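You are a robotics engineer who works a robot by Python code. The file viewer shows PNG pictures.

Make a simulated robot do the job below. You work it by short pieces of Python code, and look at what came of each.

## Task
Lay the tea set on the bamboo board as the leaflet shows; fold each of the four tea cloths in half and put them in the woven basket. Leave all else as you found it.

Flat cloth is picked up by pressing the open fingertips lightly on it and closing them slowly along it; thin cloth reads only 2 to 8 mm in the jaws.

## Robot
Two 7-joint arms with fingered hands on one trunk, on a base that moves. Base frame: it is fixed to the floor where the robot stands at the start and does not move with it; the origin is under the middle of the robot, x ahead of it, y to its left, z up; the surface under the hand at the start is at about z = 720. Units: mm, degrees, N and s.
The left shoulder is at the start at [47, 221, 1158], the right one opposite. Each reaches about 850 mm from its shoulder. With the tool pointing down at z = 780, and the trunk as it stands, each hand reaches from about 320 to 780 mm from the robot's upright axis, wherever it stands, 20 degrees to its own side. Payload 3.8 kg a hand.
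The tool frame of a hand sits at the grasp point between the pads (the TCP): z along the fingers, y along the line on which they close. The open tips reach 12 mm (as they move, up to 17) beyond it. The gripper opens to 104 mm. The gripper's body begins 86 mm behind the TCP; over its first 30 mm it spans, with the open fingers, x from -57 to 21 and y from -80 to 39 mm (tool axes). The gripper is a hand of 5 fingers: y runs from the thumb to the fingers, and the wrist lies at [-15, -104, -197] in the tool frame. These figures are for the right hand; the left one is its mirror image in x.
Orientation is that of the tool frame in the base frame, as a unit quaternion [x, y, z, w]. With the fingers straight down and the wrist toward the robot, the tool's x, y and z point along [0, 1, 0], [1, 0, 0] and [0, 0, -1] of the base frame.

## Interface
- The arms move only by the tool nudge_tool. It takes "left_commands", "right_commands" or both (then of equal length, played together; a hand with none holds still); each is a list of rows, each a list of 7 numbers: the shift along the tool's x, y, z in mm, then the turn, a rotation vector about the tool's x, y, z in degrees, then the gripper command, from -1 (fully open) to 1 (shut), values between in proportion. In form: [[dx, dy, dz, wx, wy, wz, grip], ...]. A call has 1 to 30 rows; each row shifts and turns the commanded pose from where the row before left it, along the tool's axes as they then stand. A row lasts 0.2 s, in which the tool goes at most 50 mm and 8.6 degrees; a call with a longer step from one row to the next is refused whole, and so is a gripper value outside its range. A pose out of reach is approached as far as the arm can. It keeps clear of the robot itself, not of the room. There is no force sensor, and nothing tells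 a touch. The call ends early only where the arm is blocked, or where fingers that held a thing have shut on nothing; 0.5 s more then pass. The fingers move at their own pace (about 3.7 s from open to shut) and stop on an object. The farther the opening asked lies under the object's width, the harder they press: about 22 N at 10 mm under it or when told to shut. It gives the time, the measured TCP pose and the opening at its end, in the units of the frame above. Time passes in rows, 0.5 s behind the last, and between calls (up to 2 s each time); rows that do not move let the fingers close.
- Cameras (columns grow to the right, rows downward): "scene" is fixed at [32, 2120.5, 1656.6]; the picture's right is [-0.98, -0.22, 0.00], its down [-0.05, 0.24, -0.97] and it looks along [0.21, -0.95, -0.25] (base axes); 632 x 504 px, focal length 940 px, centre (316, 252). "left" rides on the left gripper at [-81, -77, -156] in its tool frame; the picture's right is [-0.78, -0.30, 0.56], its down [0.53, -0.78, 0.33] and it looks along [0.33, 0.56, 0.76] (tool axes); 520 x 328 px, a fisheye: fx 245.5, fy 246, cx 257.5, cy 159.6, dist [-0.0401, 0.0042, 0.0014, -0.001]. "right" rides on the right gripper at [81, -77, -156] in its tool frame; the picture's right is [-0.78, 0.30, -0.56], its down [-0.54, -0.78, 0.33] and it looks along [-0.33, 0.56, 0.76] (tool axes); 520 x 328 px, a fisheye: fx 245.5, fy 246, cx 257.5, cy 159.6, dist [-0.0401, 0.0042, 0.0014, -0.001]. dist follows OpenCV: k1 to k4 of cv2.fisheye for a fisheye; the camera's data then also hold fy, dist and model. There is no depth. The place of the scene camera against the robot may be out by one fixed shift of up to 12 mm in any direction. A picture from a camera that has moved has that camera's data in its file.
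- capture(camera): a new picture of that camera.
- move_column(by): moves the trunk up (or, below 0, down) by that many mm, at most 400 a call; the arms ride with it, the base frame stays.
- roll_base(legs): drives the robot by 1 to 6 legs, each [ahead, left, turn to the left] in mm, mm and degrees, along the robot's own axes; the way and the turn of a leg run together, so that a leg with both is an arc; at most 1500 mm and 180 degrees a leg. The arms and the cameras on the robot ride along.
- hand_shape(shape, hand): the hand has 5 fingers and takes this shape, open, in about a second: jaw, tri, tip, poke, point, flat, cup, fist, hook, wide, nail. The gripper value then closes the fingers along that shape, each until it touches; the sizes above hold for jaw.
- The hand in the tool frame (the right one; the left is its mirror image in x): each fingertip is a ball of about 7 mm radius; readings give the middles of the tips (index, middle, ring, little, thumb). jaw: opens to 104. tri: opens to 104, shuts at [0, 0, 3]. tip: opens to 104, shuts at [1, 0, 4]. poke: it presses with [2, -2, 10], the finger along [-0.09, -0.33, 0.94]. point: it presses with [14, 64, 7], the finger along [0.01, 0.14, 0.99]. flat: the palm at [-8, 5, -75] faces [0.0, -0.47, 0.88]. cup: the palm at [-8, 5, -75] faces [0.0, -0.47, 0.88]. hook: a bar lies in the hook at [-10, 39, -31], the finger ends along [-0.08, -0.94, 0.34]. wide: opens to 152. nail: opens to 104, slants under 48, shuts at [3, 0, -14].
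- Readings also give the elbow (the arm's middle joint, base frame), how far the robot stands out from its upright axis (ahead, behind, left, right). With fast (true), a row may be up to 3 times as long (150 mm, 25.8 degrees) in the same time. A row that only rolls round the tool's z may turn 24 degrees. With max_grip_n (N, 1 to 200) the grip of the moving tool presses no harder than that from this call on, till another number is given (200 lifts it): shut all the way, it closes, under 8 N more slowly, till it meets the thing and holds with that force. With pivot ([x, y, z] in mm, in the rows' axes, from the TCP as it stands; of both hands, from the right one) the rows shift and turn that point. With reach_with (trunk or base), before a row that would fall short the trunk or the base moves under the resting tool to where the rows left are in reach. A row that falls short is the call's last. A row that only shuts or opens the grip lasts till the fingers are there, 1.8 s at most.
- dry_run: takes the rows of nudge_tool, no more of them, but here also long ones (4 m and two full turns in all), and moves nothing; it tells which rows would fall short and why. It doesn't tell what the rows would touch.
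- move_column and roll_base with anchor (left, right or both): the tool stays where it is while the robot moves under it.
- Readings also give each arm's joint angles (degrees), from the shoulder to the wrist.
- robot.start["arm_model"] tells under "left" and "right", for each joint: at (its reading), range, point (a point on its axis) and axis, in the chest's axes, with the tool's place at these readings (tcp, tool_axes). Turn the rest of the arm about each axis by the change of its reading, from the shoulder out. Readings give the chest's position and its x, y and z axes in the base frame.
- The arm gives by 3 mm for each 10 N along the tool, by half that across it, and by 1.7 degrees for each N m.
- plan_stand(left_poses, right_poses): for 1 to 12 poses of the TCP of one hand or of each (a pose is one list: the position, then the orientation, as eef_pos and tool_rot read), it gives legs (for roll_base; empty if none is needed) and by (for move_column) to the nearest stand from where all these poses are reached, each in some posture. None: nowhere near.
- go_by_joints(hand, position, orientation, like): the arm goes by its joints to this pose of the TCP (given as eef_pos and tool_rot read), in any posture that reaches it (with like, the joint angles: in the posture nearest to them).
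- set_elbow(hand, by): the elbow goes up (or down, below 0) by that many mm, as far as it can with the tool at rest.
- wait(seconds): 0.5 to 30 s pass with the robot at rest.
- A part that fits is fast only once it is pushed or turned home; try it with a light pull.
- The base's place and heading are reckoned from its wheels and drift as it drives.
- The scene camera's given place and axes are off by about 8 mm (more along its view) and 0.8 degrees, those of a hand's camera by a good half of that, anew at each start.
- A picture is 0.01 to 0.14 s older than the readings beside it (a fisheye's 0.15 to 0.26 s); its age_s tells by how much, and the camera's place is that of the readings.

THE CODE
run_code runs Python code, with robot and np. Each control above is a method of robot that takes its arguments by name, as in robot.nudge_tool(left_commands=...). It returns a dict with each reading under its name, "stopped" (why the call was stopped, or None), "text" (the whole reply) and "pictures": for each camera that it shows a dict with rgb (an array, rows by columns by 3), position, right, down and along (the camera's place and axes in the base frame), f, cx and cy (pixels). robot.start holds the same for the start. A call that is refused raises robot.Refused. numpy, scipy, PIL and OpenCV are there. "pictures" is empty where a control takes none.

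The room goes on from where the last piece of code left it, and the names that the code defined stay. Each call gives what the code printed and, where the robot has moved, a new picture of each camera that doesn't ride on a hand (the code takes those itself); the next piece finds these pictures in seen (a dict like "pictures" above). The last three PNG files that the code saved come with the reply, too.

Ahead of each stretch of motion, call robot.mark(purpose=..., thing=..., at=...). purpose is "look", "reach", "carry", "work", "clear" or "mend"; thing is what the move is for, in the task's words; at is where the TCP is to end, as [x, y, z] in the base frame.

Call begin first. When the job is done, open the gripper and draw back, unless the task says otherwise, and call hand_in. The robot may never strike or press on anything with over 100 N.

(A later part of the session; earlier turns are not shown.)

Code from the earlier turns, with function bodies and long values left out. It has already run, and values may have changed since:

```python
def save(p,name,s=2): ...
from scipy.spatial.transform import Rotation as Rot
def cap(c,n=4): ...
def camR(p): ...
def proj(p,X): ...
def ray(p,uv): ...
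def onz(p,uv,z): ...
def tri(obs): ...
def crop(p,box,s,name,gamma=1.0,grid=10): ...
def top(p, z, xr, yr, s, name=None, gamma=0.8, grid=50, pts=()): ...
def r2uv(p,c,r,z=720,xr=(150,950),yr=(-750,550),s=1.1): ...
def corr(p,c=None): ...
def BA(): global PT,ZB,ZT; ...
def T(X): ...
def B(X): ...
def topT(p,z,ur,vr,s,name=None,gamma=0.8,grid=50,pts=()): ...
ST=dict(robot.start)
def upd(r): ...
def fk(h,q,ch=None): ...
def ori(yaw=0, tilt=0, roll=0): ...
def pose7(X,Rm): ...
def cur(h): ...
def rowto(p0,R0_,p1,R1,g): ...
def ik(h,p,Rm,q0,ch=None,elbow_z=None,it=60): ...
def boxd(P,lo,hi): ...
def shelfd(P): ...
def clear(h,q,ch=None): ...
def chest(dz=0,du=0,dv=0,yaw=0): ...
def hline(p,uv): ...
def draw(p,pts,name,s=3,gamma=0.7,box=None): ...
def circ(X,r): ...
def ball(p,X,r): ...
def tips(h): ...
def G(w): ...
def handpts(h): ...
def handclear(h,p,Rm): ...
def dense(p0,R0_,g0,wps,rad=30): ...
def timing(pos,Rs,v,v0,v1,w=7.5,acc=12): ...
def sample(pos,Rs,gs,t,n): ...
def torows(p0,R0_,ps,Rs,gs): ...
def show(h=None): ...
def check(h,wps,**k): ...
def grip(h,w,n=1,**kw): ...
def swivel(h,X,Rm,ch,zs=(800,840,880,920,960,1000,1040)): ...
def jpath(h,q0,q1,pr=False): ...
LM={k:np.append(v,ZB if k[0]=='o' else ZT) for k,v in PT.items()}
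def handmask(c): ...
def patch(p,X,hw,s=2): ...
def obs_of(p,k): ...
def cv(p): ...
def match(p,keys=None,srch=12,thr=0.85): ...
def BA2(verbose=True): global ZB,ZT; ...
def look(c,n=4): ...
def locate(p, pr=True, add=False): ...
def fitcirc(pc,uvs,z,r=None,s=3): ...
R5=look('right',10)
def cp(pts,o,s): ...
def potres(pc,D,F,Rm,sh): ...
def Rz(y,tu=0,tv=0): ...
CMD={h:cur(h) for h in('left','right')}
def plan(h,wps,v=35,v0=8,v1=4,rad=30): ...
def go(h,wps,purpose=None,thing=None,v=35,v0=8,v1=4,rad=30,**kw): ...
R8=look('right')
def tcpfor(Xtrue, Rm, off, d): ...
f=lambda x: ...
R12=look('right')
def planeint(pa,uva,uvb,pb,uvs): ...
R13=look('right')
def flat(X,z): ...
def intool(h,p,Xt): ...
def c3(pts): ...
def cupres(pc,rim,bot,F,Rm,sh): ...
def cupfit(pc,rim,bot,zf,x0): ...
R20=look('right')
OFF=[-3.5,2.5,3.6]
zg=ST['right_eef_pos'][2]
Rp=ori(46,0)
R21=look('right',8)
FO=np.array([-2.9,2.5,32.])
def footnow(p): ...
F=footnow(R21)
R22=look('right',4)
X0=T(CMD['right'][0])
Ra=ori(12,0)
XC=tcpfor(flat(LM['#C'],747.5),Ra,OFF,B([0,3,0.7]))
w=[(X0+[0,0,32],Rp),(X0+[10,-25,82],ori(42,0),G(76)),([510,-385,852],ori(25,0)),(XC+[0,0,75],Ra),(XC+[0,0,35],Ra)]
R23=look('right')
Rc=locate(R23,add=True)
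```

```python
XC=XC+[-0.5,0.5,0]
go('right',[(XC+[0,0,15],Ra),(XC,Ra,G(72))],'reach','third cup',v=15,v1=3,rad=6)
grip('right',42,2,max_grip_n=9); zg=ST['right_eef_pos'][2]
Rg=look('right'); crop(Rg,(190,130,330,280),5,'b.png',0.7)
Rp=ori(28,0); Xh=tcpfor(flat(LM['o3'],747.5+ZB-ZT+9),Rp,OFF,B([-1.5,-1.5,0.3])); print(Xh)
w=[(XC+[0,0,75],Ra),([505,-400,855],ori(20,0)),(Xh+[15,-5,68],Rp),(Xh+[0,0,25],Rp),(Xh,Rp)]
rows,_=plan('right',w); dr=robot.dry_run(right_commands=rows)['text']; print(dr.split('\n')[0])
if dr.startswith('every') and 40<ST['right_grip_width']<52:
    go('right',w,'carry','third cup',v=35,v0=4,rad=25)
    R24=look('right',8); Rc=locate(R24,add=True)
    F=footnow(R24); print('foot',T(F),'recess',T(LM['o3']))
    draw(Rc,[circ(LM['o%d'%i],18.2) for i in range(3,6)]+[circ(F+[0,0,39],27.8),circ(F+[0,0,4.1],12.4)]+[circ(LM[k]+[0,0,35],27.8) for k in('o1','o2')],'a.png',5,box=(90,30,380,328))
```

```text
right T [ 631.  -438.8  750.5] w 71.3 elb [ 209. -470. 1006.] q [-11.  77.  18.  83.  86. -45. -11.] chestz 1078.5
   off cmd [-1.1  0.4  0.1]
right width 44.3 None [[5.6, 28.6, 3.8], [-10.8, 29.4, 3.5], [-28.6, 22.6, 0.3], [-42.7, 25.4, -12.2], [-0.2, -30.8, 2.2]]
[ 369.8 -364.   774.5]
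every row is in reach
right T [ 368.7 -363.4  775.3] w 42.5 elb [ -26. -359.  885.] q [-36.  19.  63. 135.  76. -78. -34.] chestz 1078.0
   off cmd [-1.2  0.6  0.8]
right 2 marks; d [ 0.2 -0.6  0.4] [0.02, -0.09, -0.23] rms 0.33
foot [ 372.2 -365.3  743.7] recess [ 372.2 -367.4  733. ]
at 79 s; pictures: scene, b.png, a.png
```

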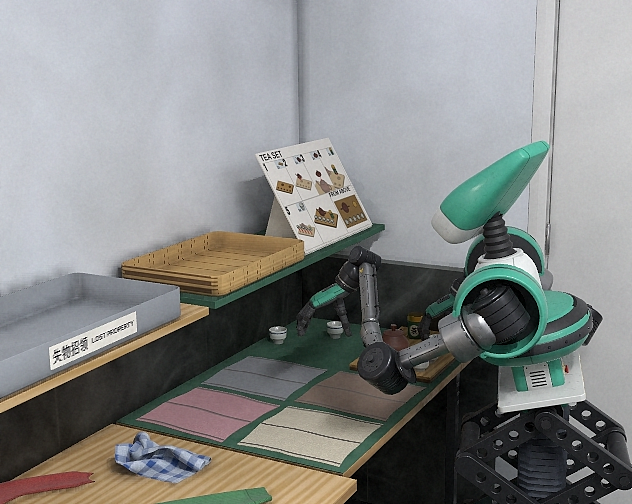

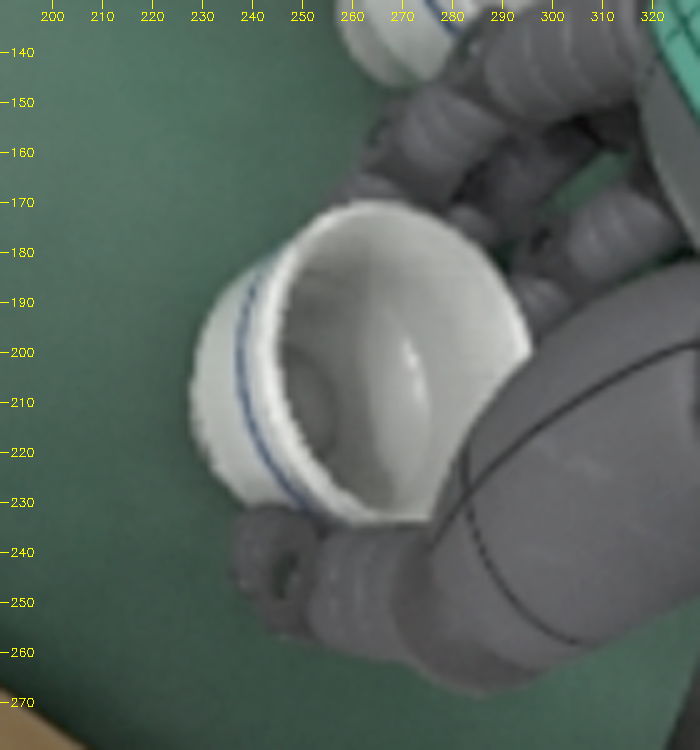

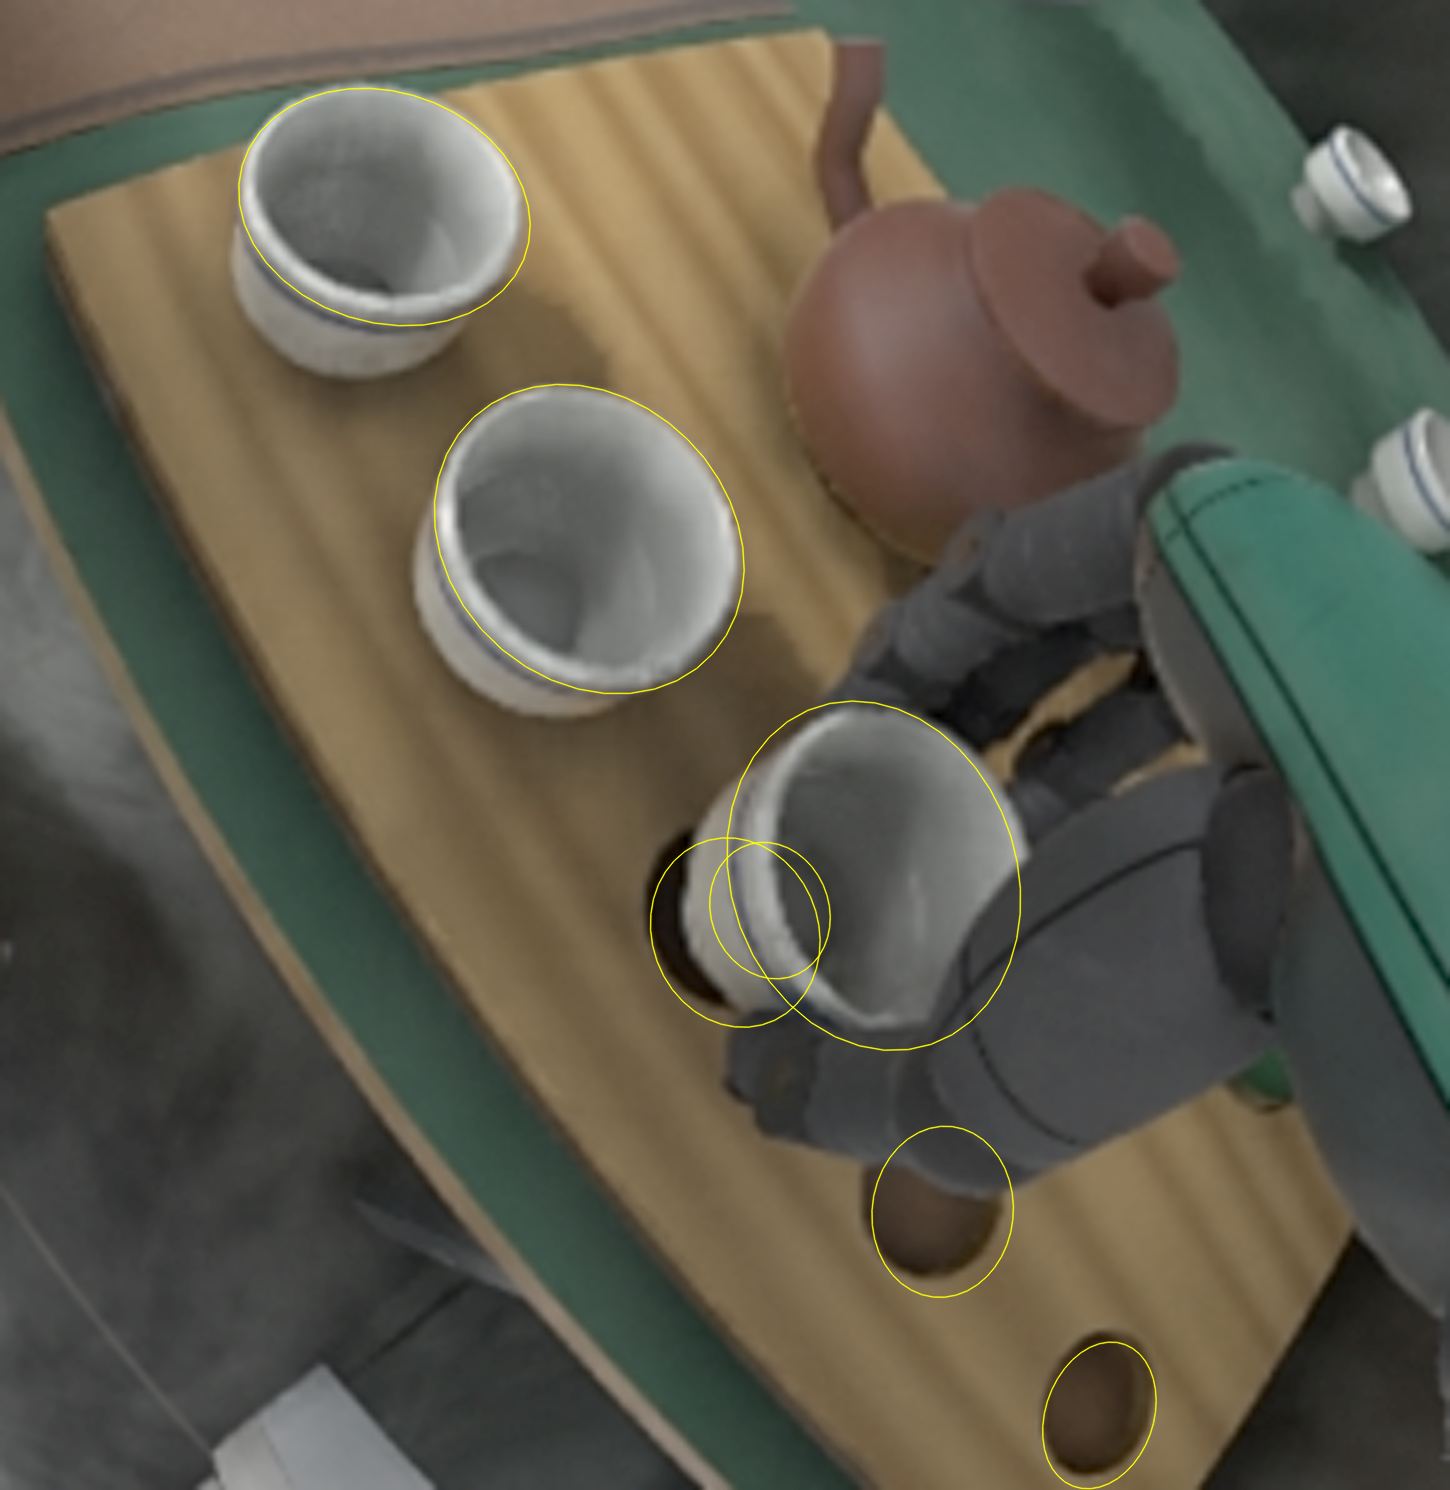

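```python
o=(90,30); f5=lambda pts:[tuple(v) for v in cp(pts,o,5)]
r3=fitcirc(Rc,f5([(690,831),(658,860),(645,915),(665,970),(700,998),(725,1005)]),ZB,18.2,s=1)
r4=fitcirc(Rc,f5([(864,1180),(866,1225),(890,1263),(930,1277),(975,1258),(1002,1210)]),ZB,18.2,s=1)
r5=fitcirc(Rc,f5([(1110,1330),(1065,1355),(1043,1420),(1055,1462),(1090,1476),(1135,1445),(1153,1385),(1140,1342)]),ZB,s=1)
print(r3,r4,r5)
rim=f5([(860,708),(810,722),(768,770),(747,850),(760,935),(805,995),(920,722),(990,780),(1026,850)])
print(fitcirc(Rc,rim,F[2]+39,s=1),T(F))
c21=cv(R21); F21=footnow(R21)
print(fitcirc(c21,[tuple(v) for v in cp([(800,668),(740,685),(685,745),(657,840),(670,940),(725,1015),(880,690),(950,760),(982,850)],(130,60),6)],F21[2]+39,s=1),T(F21))
crop(R24,(190,130,330,280),6,'b.png',0.7)
```

```text
(array([ 373.6, -364.3,   25. ]), np.float64(0.6)) (array([ 373.7, -435.4,   25. ]), np.float64(0.4)) (array([ 373.2, -506.6,   17.9]), np.float64(0.5))
(array([ 374.2, -367.2,   27.2]), np.float64(0.6)) [ 372.2 -365.3  743.7]
(array([ 371.7, -295.3,   26.7]), np.float64(0.7)) [ 369.9 -294.6  742.7]
at 79 s; pictures: b.png
```

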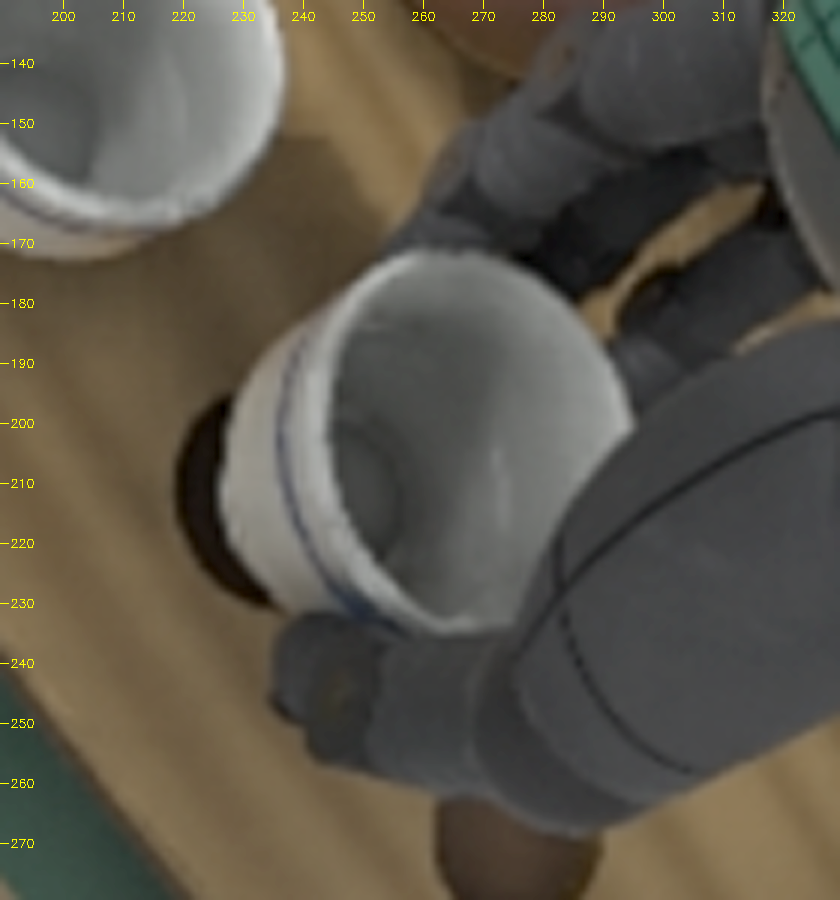

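```python
X0=T(CMD['right'][0])+[0.8,2.0,0]
go('right',[(X0+[0,0,-5],Rp),(X0+[0,0,-14.4],Rp)],'carry','third cup',v=4,v0=3,v1=2,rad=2)
print(zg+ZB-4-ZT)
R25=look('right',4); crop(R25,(190,130,330,280),5,'b.png',0.7)
```

```text
right T [ 370.3 -362.   761.1] w 43.6 elb [ -27. -355.  883.] q [-36.  18.  61. 134.  74. -76. -36.] chestz 1078.0
   off cmd [-0.4 -0.   1. ]
761.009005816457
at 80 s; pictures: scene, b.png
```

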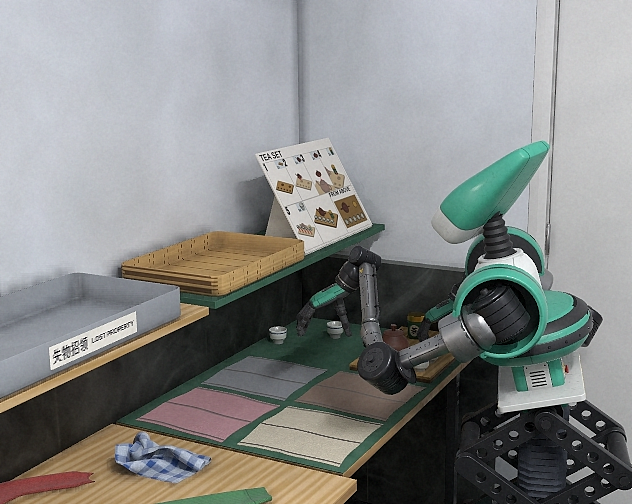

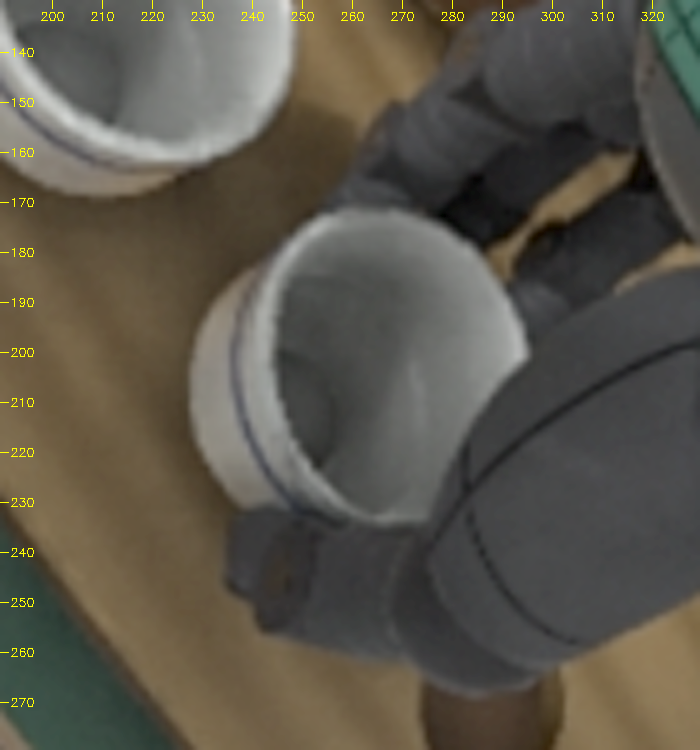

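```python
X0=T(CMD['right'][0])
robot.mark(purpose='clear',thing='third cup',at=B(X0+[5,-10,80]).tolist())
grip('right',68,1)
Ra=ori(8,0)
XD=tcpfor(B([729.7,-422.9,747.5]),Ra,OFF,B([0,0,0.7])); print(XD)
w=[(X0+[0,0,32],Rp),(X0+[15,-12,76],ori(25,0),G(76)),([520,-392,840],ori(15,0)),([630,-410,795],Ra),(XD+[0,0,32],Ra)]
check('right',w)
go('right',w,'reach','fourth cup',v=35,v0=6,rad=25)
R26=look('right'); Rc=corr(R26)
draw(Rc,[circ(LM['#E'],27.7),circ(B([729.7,-422.9,757.3]),27.7)]+[ball(Rc,x,7) for x in tips('right')],'a.png',3)
```

```text
right width 67.3 None [[6.1, 41.2, 3.7], [-11.5, 40.9, 3.4], [-27.8, 41.7, 0.2], [-42.6, 40.4, -11.7], [0.9, -42.7, 3.1]]
[ 726.7 -419.8  750.4]
15 rows; shelf/wall clear [27. 68.]
every row is in reach
right T [ 726.1 -419.8  782.5] w 75.2 elb [ 297. -413.  965.] q [ 47.  62. -17.  62.  68. -59. -11.] chestz 1078.0
   off cmd [-0.7 -0.   0.1]
at 86 s; pictures: scene, a.png
```

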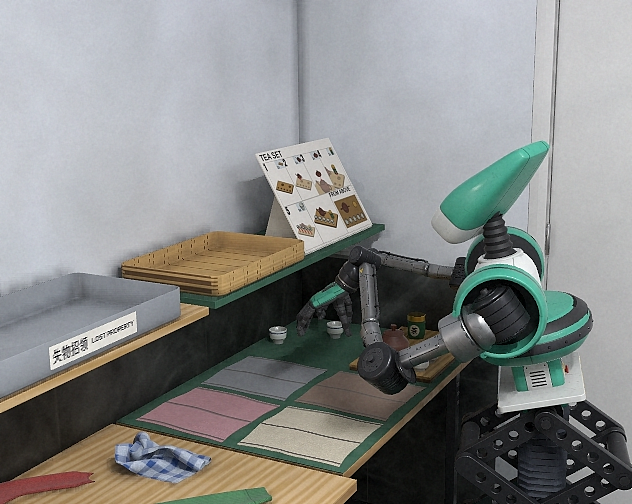

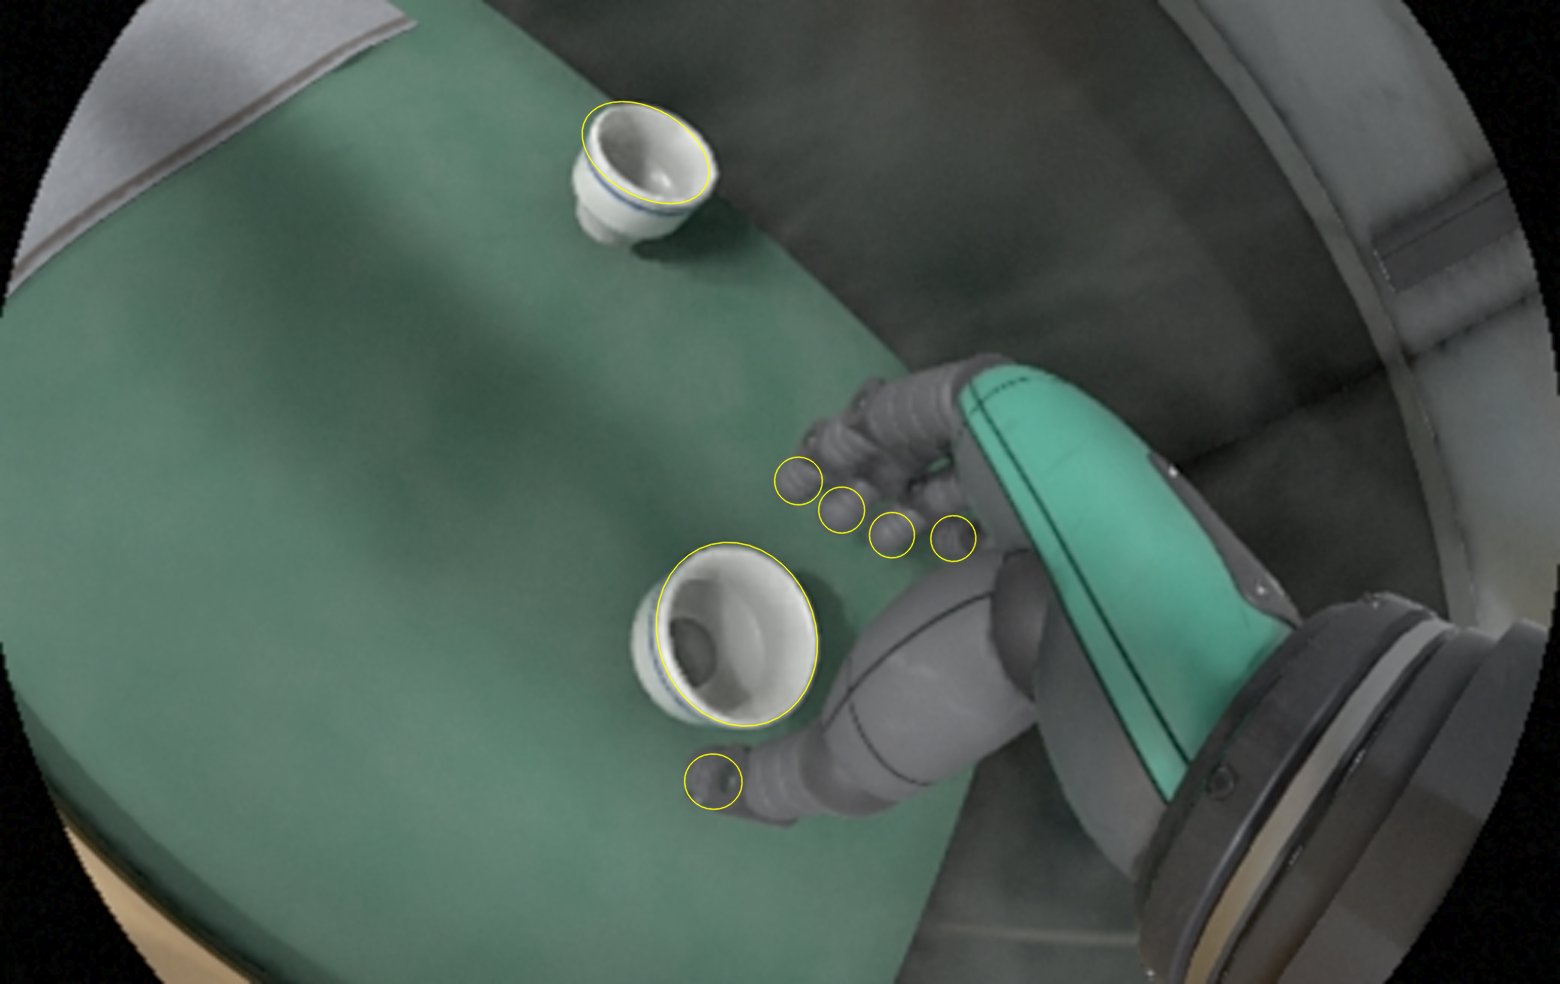

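```python
go('right',[(XD+[0,0,15],Ra),(XD,Ra,G(72))],'reach','fourth cup',v=15,v1=3,rad=6)
grip('right',42,2,max_grip_n=9); zg=ST['right_eef_pos'][2]
Rg=look('right'); crop(Rg,(190,130,330,280),5,'b.png',0.7)
Rp=ori(12,0); Xh=tcpfor(B([372.2,-439.6,747.5+ZB-ZT+9]),Rp,OFF,B([-1.5,-3,0.3])); print(Xh)
w=[(XD+[-5,0,28],Ra),([630,-410,800],Ra),([525,-405,856],Rp),(Xh+[15,5,72],Rp),(Xh+[0,0,25],Rp),(Xh,Rp)]
check('right',w); rows,_=plan('right',w); dr=robot.dry_run(right_commands=rows)['text']
if dr.startswith('every') and 40<ST['right_grip_width']<52:
    go('right',w,'carry','fourth cup',v=35,v0=4,rad=25)
    R27=look('right',8); Rc=corr(R27)
    F=footnow(R27); print('foot',T(F))
    draw(Rc,[circ(F+[0,0,39],27.8),circ(F+[0,0,4.1],12.4)]+[circ(LM[k]+[0,0,35],27.8) for k in('o1','o2','o3')],'a.png',5,box=(90,30,380,328))
```

```text
right T [ 726.2 -420.   750.7] w 72.0 elb [ 298. -406.  954.] q [ 45.  60. -18.  60.  67. -55. -13.] chestz 1078.0
   off cmd [-0.5 -0.2  0.3]
right width 46.1 None [[6.1, 31.0, 3.5], [-10.5, 30.9, 2.9], [-28.3, 24.2, -0.7], [-42.6, 26.8, -12.2], [0.0, -28.8, 2.8]]
[ 370.5 -433.7  774.5]
16 rows; shelf/wall clear [30. 48.]
every row is in reach
right T [ 369.4 -434.   775.8] w 44.3 elb [  19. -438. 1183.] q [ 69. 141. -98. 129. 122. -16. -37.] chestz 1078.3
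   off cmd [-1.1 -0.3  1.3]
foot [ 372.4 -436.4  743.8]
at 92 s; pictures: scene, b.png, a.png
```

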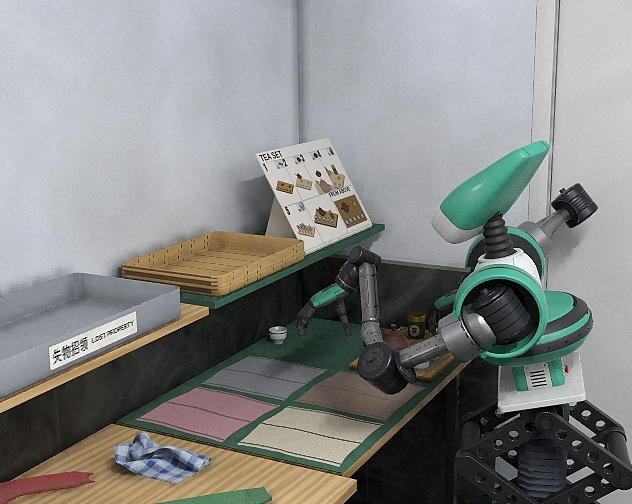

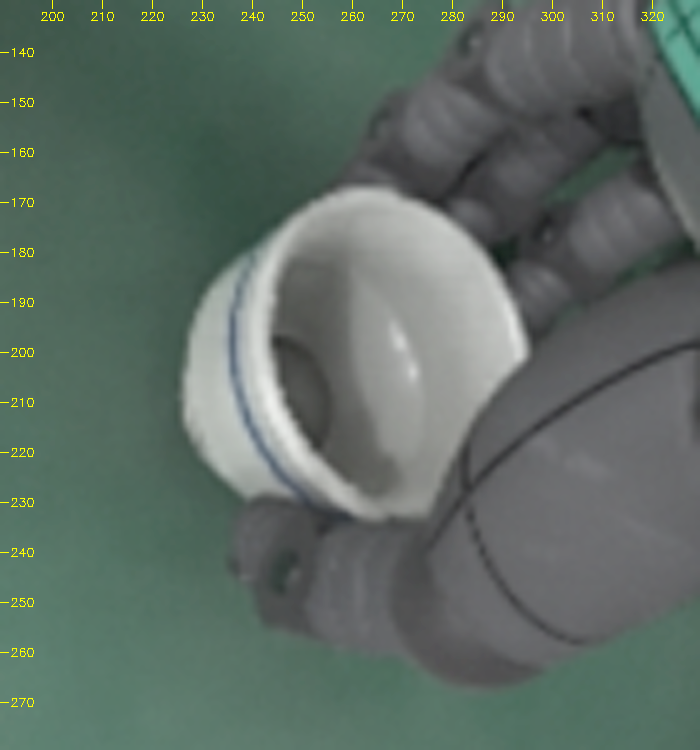

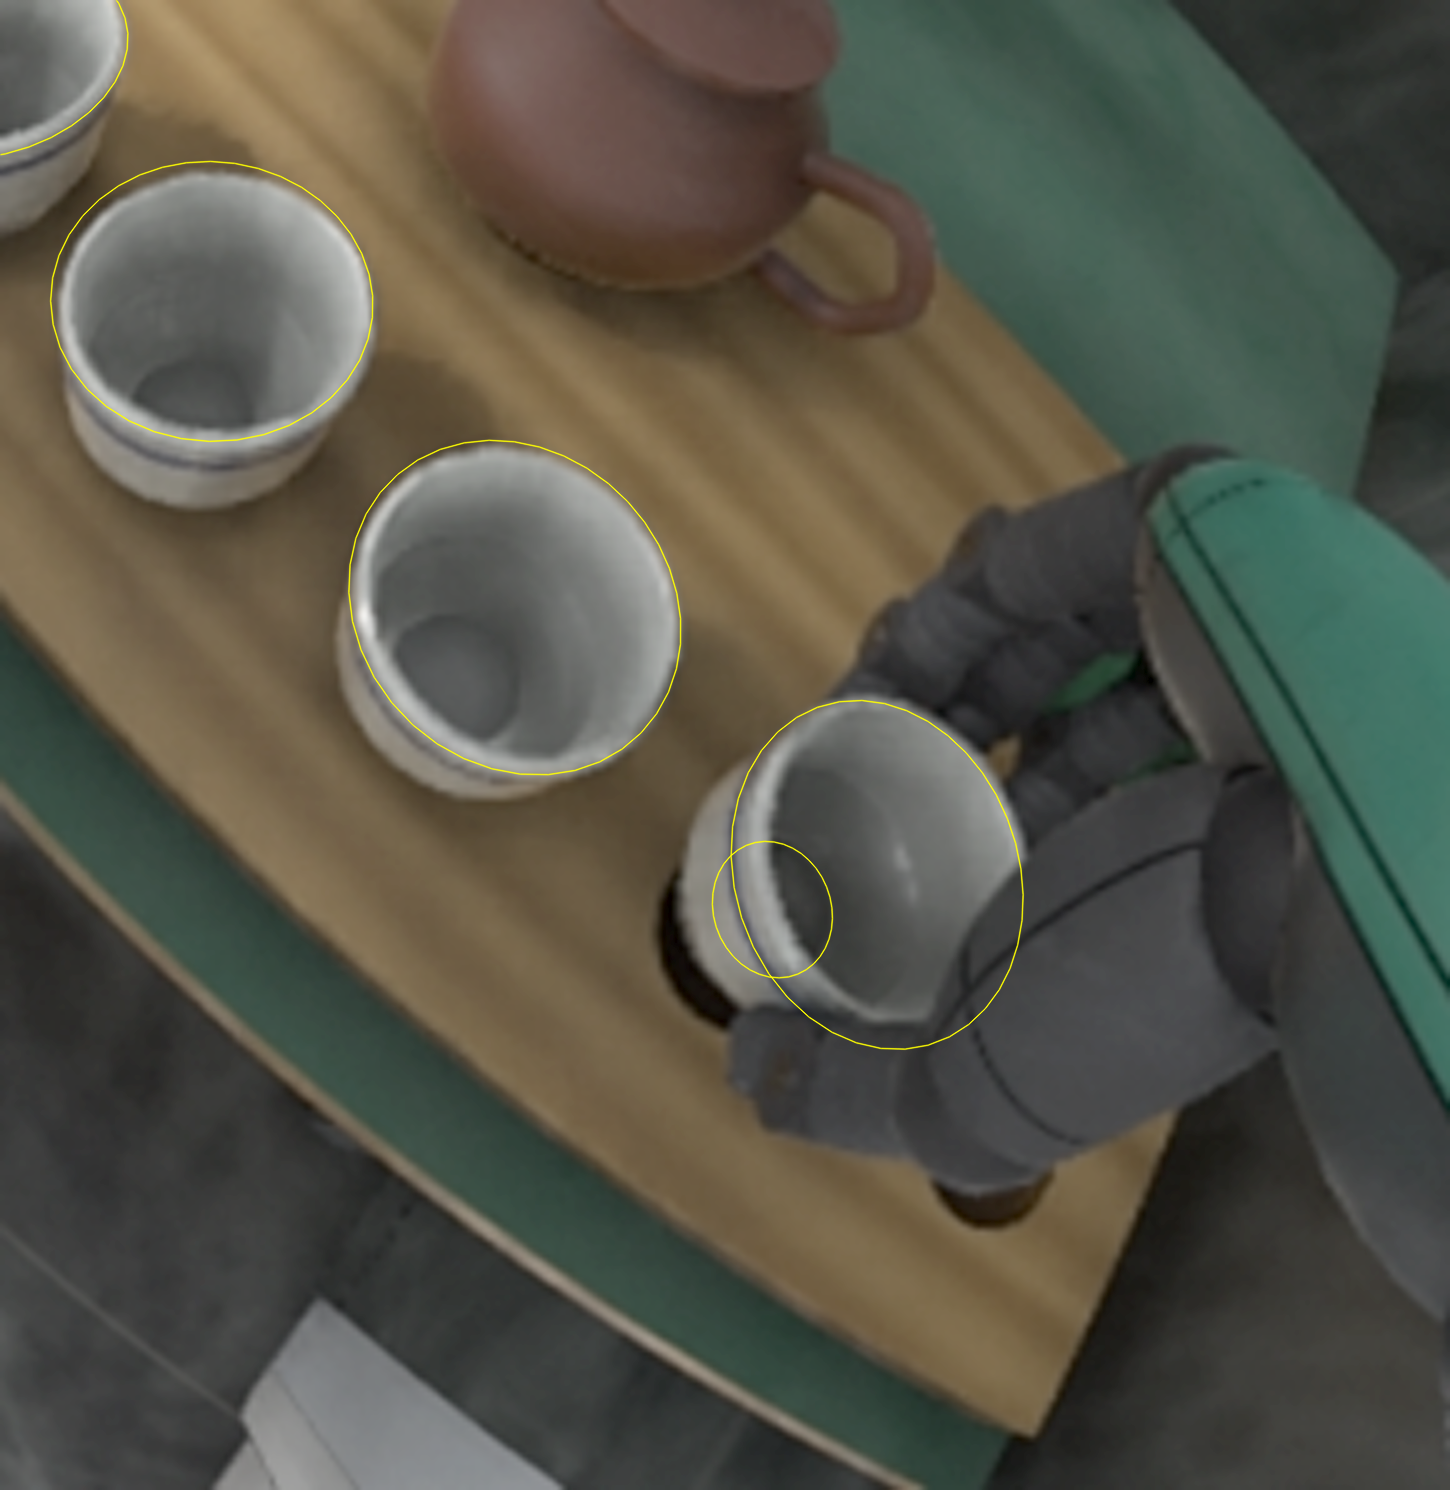

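```python
r4=fitcirc(Rc,f5([(680,872),(662,905),(659,945),(675,985),(703,1017),(728,1030)]),ZB,18.2,s=1)
r5=fitcirc(Rc,f5([(932,1185),(950,1212),(990,1228),(1030,1210),(1052,1172)]),ZB,18.2,s=1)
rim=f5([(860,694),(805,712),(762,765),(742,850),(757,935),(805,995),(920,710),(990,770),(1026,850)])
rr=fitcirc(Rc,rim,F[2]+39,s=1); print(r4,r5,rr,T(F))
foot=rr[0][:2]-(Rot.from_euler('z',12,degrees=True).as_matrix()@[1.2,-1.6,0])[:2]
dl=r4[0][:2]-foot; print(foot,dl)
if np.linalg.norm(dl)<7:
    X0=T(CMD['right'][0])+[dl[0],dl[1],0]
    go('right',[(X0+[0,0,-5],Rp),(X0+[0,0,-14.6],Rp)],'carry','fourth cup',v=4,v0=3,v1=2,rad=2)
    print(zg+ZB-4-ZT)
    R28=look('right',4); crop(R28,(190,130,330,280),5,'b.png',0.7)
```

```text
(array([ 371.6, -440.4,   25. ]), np.float64(0.2)) (array([ 370.6, -511.8,   25. ]), np.float64(0.1)) (array([ 374.3, -437.3,   27.8]), np.float64(0.6)) [ 372.4 -436.4  743.8]
[ 372.7 -436. ] [-1.2 -4.4]
right T [ 368.3 -438.6  761.1] w 44.3 elb [  23. -445. 1174.] q [  70.  139. -101.  127.  121.  -14.  -39.] chestz 1078.3
   off cmd [-1.1 -0.4  1.2]
761.4090058164571
at 94 s; pictures: scene, b.png
```

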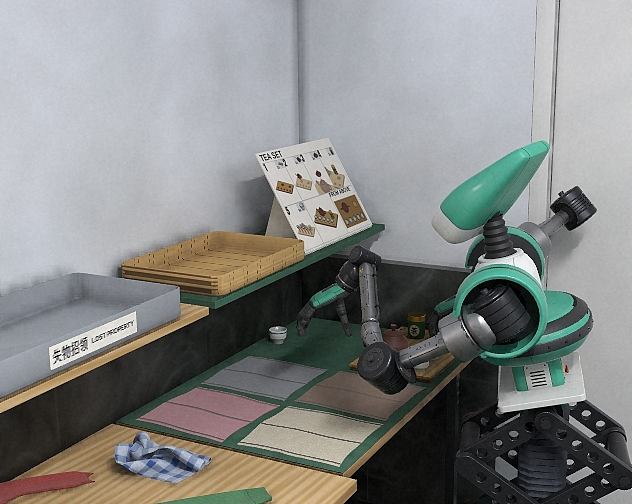

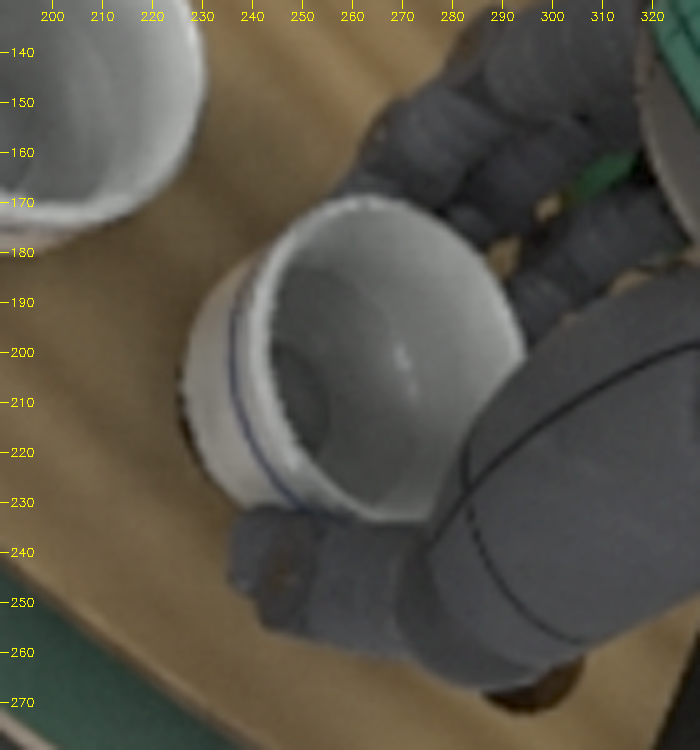

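```python
R28=look('right',8); Rc=corr(R28); F=footnow(R28); print(T(F),ST['right_fingertips'])
draw(Rc,[circ(B([371.6,-440.4,ZB]),18.2),circ(B([370.6,-511.8,ZB]),18.2),circ(F+[0,0,39],27.8)]+[circ(LM[k]+[0,0,35],27.8) for k in('o1','o2','o3')],'a.png',5,box=(90,30,380,328))
S2=corr(look('scene')); crop(S2,(380,300,490,385),10,'c.png',0.7)
```

```text
[ 371.2 -440.9  729.1] [[6.1, 29.8, 4.4], [-11.1, 30.0, 3.3], [-27.5, 23.9, 0.1], [-41.5, 25.7, -11.5], [-0.1, -29.8, 2.8]]
at 94 s; pictures: a.png, c.png
```

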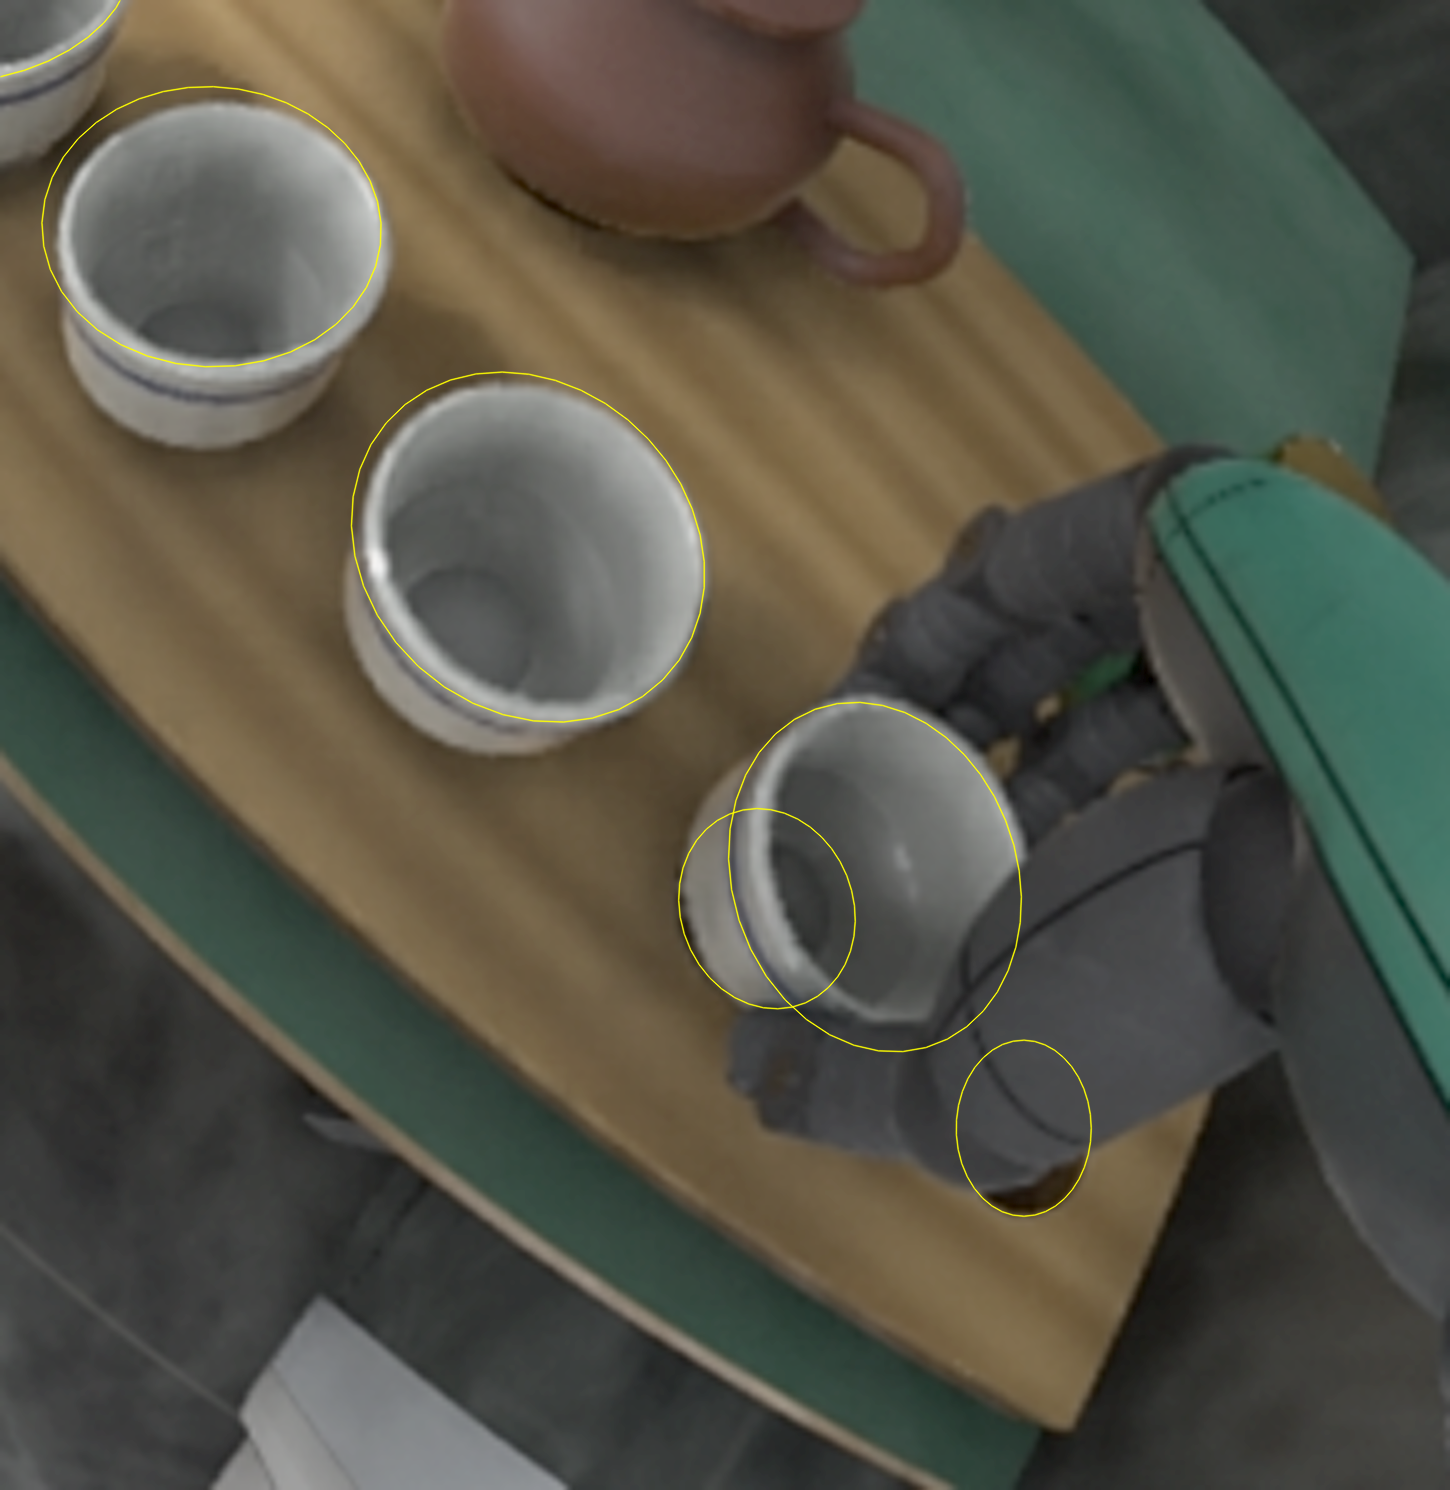

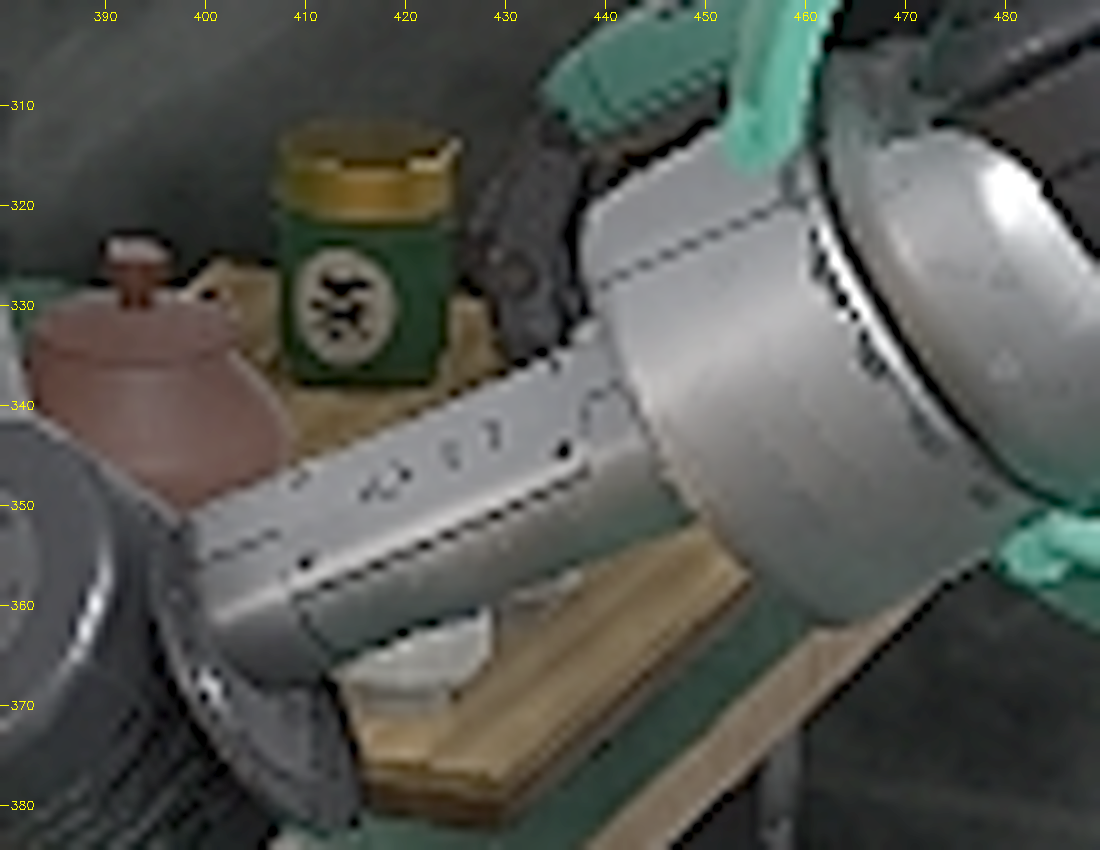

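```python
X0=T(CMD['right'][0])
go('right',[(X0+[0,0,-1.5],Rp)],'carry','fourth cup',v=2,v0=2,v1=2)
for tl,yw in ((0,0),(8,5),(10,8)):
    print(tl,robot.plan_stand(right_poses=[pose7([860,-298,750],ori(yw,tl)),pose7([860,-298,785],ori(yw,tl)),pose7([372,-510,762],ori(0,tl)),pose7([385,-480,850],ori(0,tl))])['text'])
def chest2(dz,du=0,dv=0,yaw=0):
    # trunk model: bows as it sinks
    k=-dz/80; pit=np.radians(7.4+6.07*k); Q=Rot.from_euler('z',yaw,degrees=True).as_matrix()
    return (Q@np.array([7.6+29.3*k,0,1163.4-85*k])+B([du,dv,0]),(Q@Rot.from_euler('y',pit).as_matrix()).T)
for st in [(-80,),(-120,),(-150,),(-80,50,13)]:
  for tl,yw in ((0,0),(8,5)):
    o=swivel('right',[860,-298,750],ori(yw,tl),chest2(*st)); print(st,tl,len(o),o[:1],o[-1:])
```

```text
right T [ 368.6 -438.6  760.1] w 44.3 elb [  23. -444. 1174.] q [  70.  139. -101.  127.  121.  -14.  -39.] chestz 1078.3
   off cmd [-0.8 -0.5  1.7]
0 legs: [[75.0, -75.0, 0.0]]
by: -100.0
8 legs: [[75.0, -75.0, 0.0]]
by: -100.0
10 legs: [[75.0, -75.0, 0.0]]
by: -100.0
(-80,) 0 0 [] []
(-80,) 8 0 [] []
(-120,) 0 0 [] []
(-120,) 8 4 [(array([ 409., -250.,  913.]), array([ 75.,  25.,  14.,  36.,  15., -55., -22.]))] [(array([ 409., -314., 1000.]), array([ 102.,   46., -106.,   35.,  106.,  -32.,   -3.]))]
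(-150,) 0 3 [(array([ 433., -247.,  923.]), array([ 87.,  26.,   8.,  29.,  10., -63., -13.]))] [(array([ 432., -283., 1000.]), array([ 115.,   39., -132.,   29.,  127.,  -41.,   -2.]))]
(-150,) 8 5 [(array([ 415., -249.,  871.]), array([ 75.,  24.,  15.,  46.,  15., -63., -20.]))] [(array([ 409., -333., 1000.]), array([ 115.,   50., -119.,   45.,  108.,  -31.,    3.]))]
(-80, 50, 13) 0 4 [(array([ 434., -239.,  934.]), array([ 67.,  23.,  16.,  41.,   9., -61., -15.]))] [(array([ 440., -316., 1040.]), array([  98.,   48., -110.,   40.,  100.,  -35.,    9.]))]
(-80, 50, 13) 8 6 [(array([ 412., -241.,  899.]), array([ 58.,  22.,  21.,  52.,  16., -58., -23.]))] [(array([ 421., -347., 1040.]), array([  97.,   55., -109.,   51.,   95.,  -25.,   10.]))]
at 94 s; pictures: scene
```

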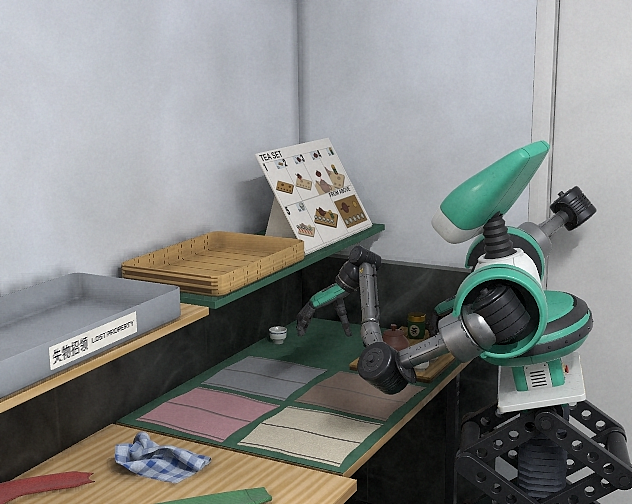

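```python
A=[];b=[]
for pc,uv in [(corr(R12),(1100,285)),(corr(R13),(1100,272)),(corr(R23),(1250,322)),(corr(R26),(1300,411)),(cv(R20),(1300,483)),(cv(R8),(1350,546)),(cv(R5),(1190,275))]:
    o,d=hline(pc,c3([uv])[0]); n=np.array([-d[1],d[0]])/np.hypot(d[0],d[1]); A.append(n); b.append(n@o[:2])
x=np.linalg.lstsq(np.array(A),np.array(b),rcond=None)[0]; print('room corner',x,np.array(A)@x-b)
X0=T(CMD['right'][0])
Re=ori(-10,8)
w=[(X0+[0,0,32],Rp),(X0+[15,12,78],ori(10,0),G(70)),([520,-395,842],ori(3,4)),([620,-345,800],ori(-4,7))]
check('right',w)
```

```text
room corner [ 930.3 -578.3] [ 3.2  3.4 -3.9  3.2 -1.6 -1.7 -2.7]
13 rows; shelf/wall clear [90. 43.]
every row is in reach
at 94 s; pictures: scene
```

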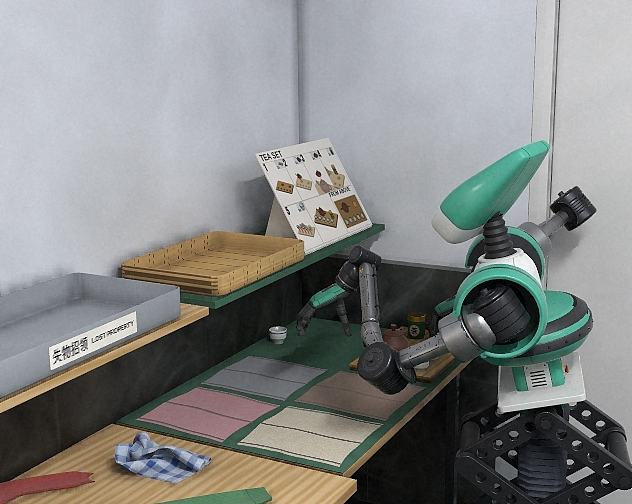

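```python
robot.mark(purpose='clear',thing='fourth cup',at=B(X0+[15,12,78]).tolist())
grip('right',68,1)
go('right',w,'reach','fifth cup',v=35,v0=6,v1=8,rad=25)
show('left')
```

```text
right width 67.7 None [[5.8, 41.3, 3.8], [-12.2, 41.2, 4.1], [-28.3, 41.0, -0.6], [-42.9, 42.9, -12.8], [0.0, -42.1, 3.3]]
right T [ 618.9 -345.3  800.1] w 69.8 elb [ 313. -322. 1260.] q [-17. 147. -28. 111. 154.  16.   2.] chestz 1078.0
   off cmd [-1.1 -0.3  0.1]
left T [524.2  39.  900.8] w 103.7 elb [267. 253. 917.] q [  68.   -5.  -53.   97.   12. -112.   57.] chestz 1078.0
at 98 s; pictures: scene
```

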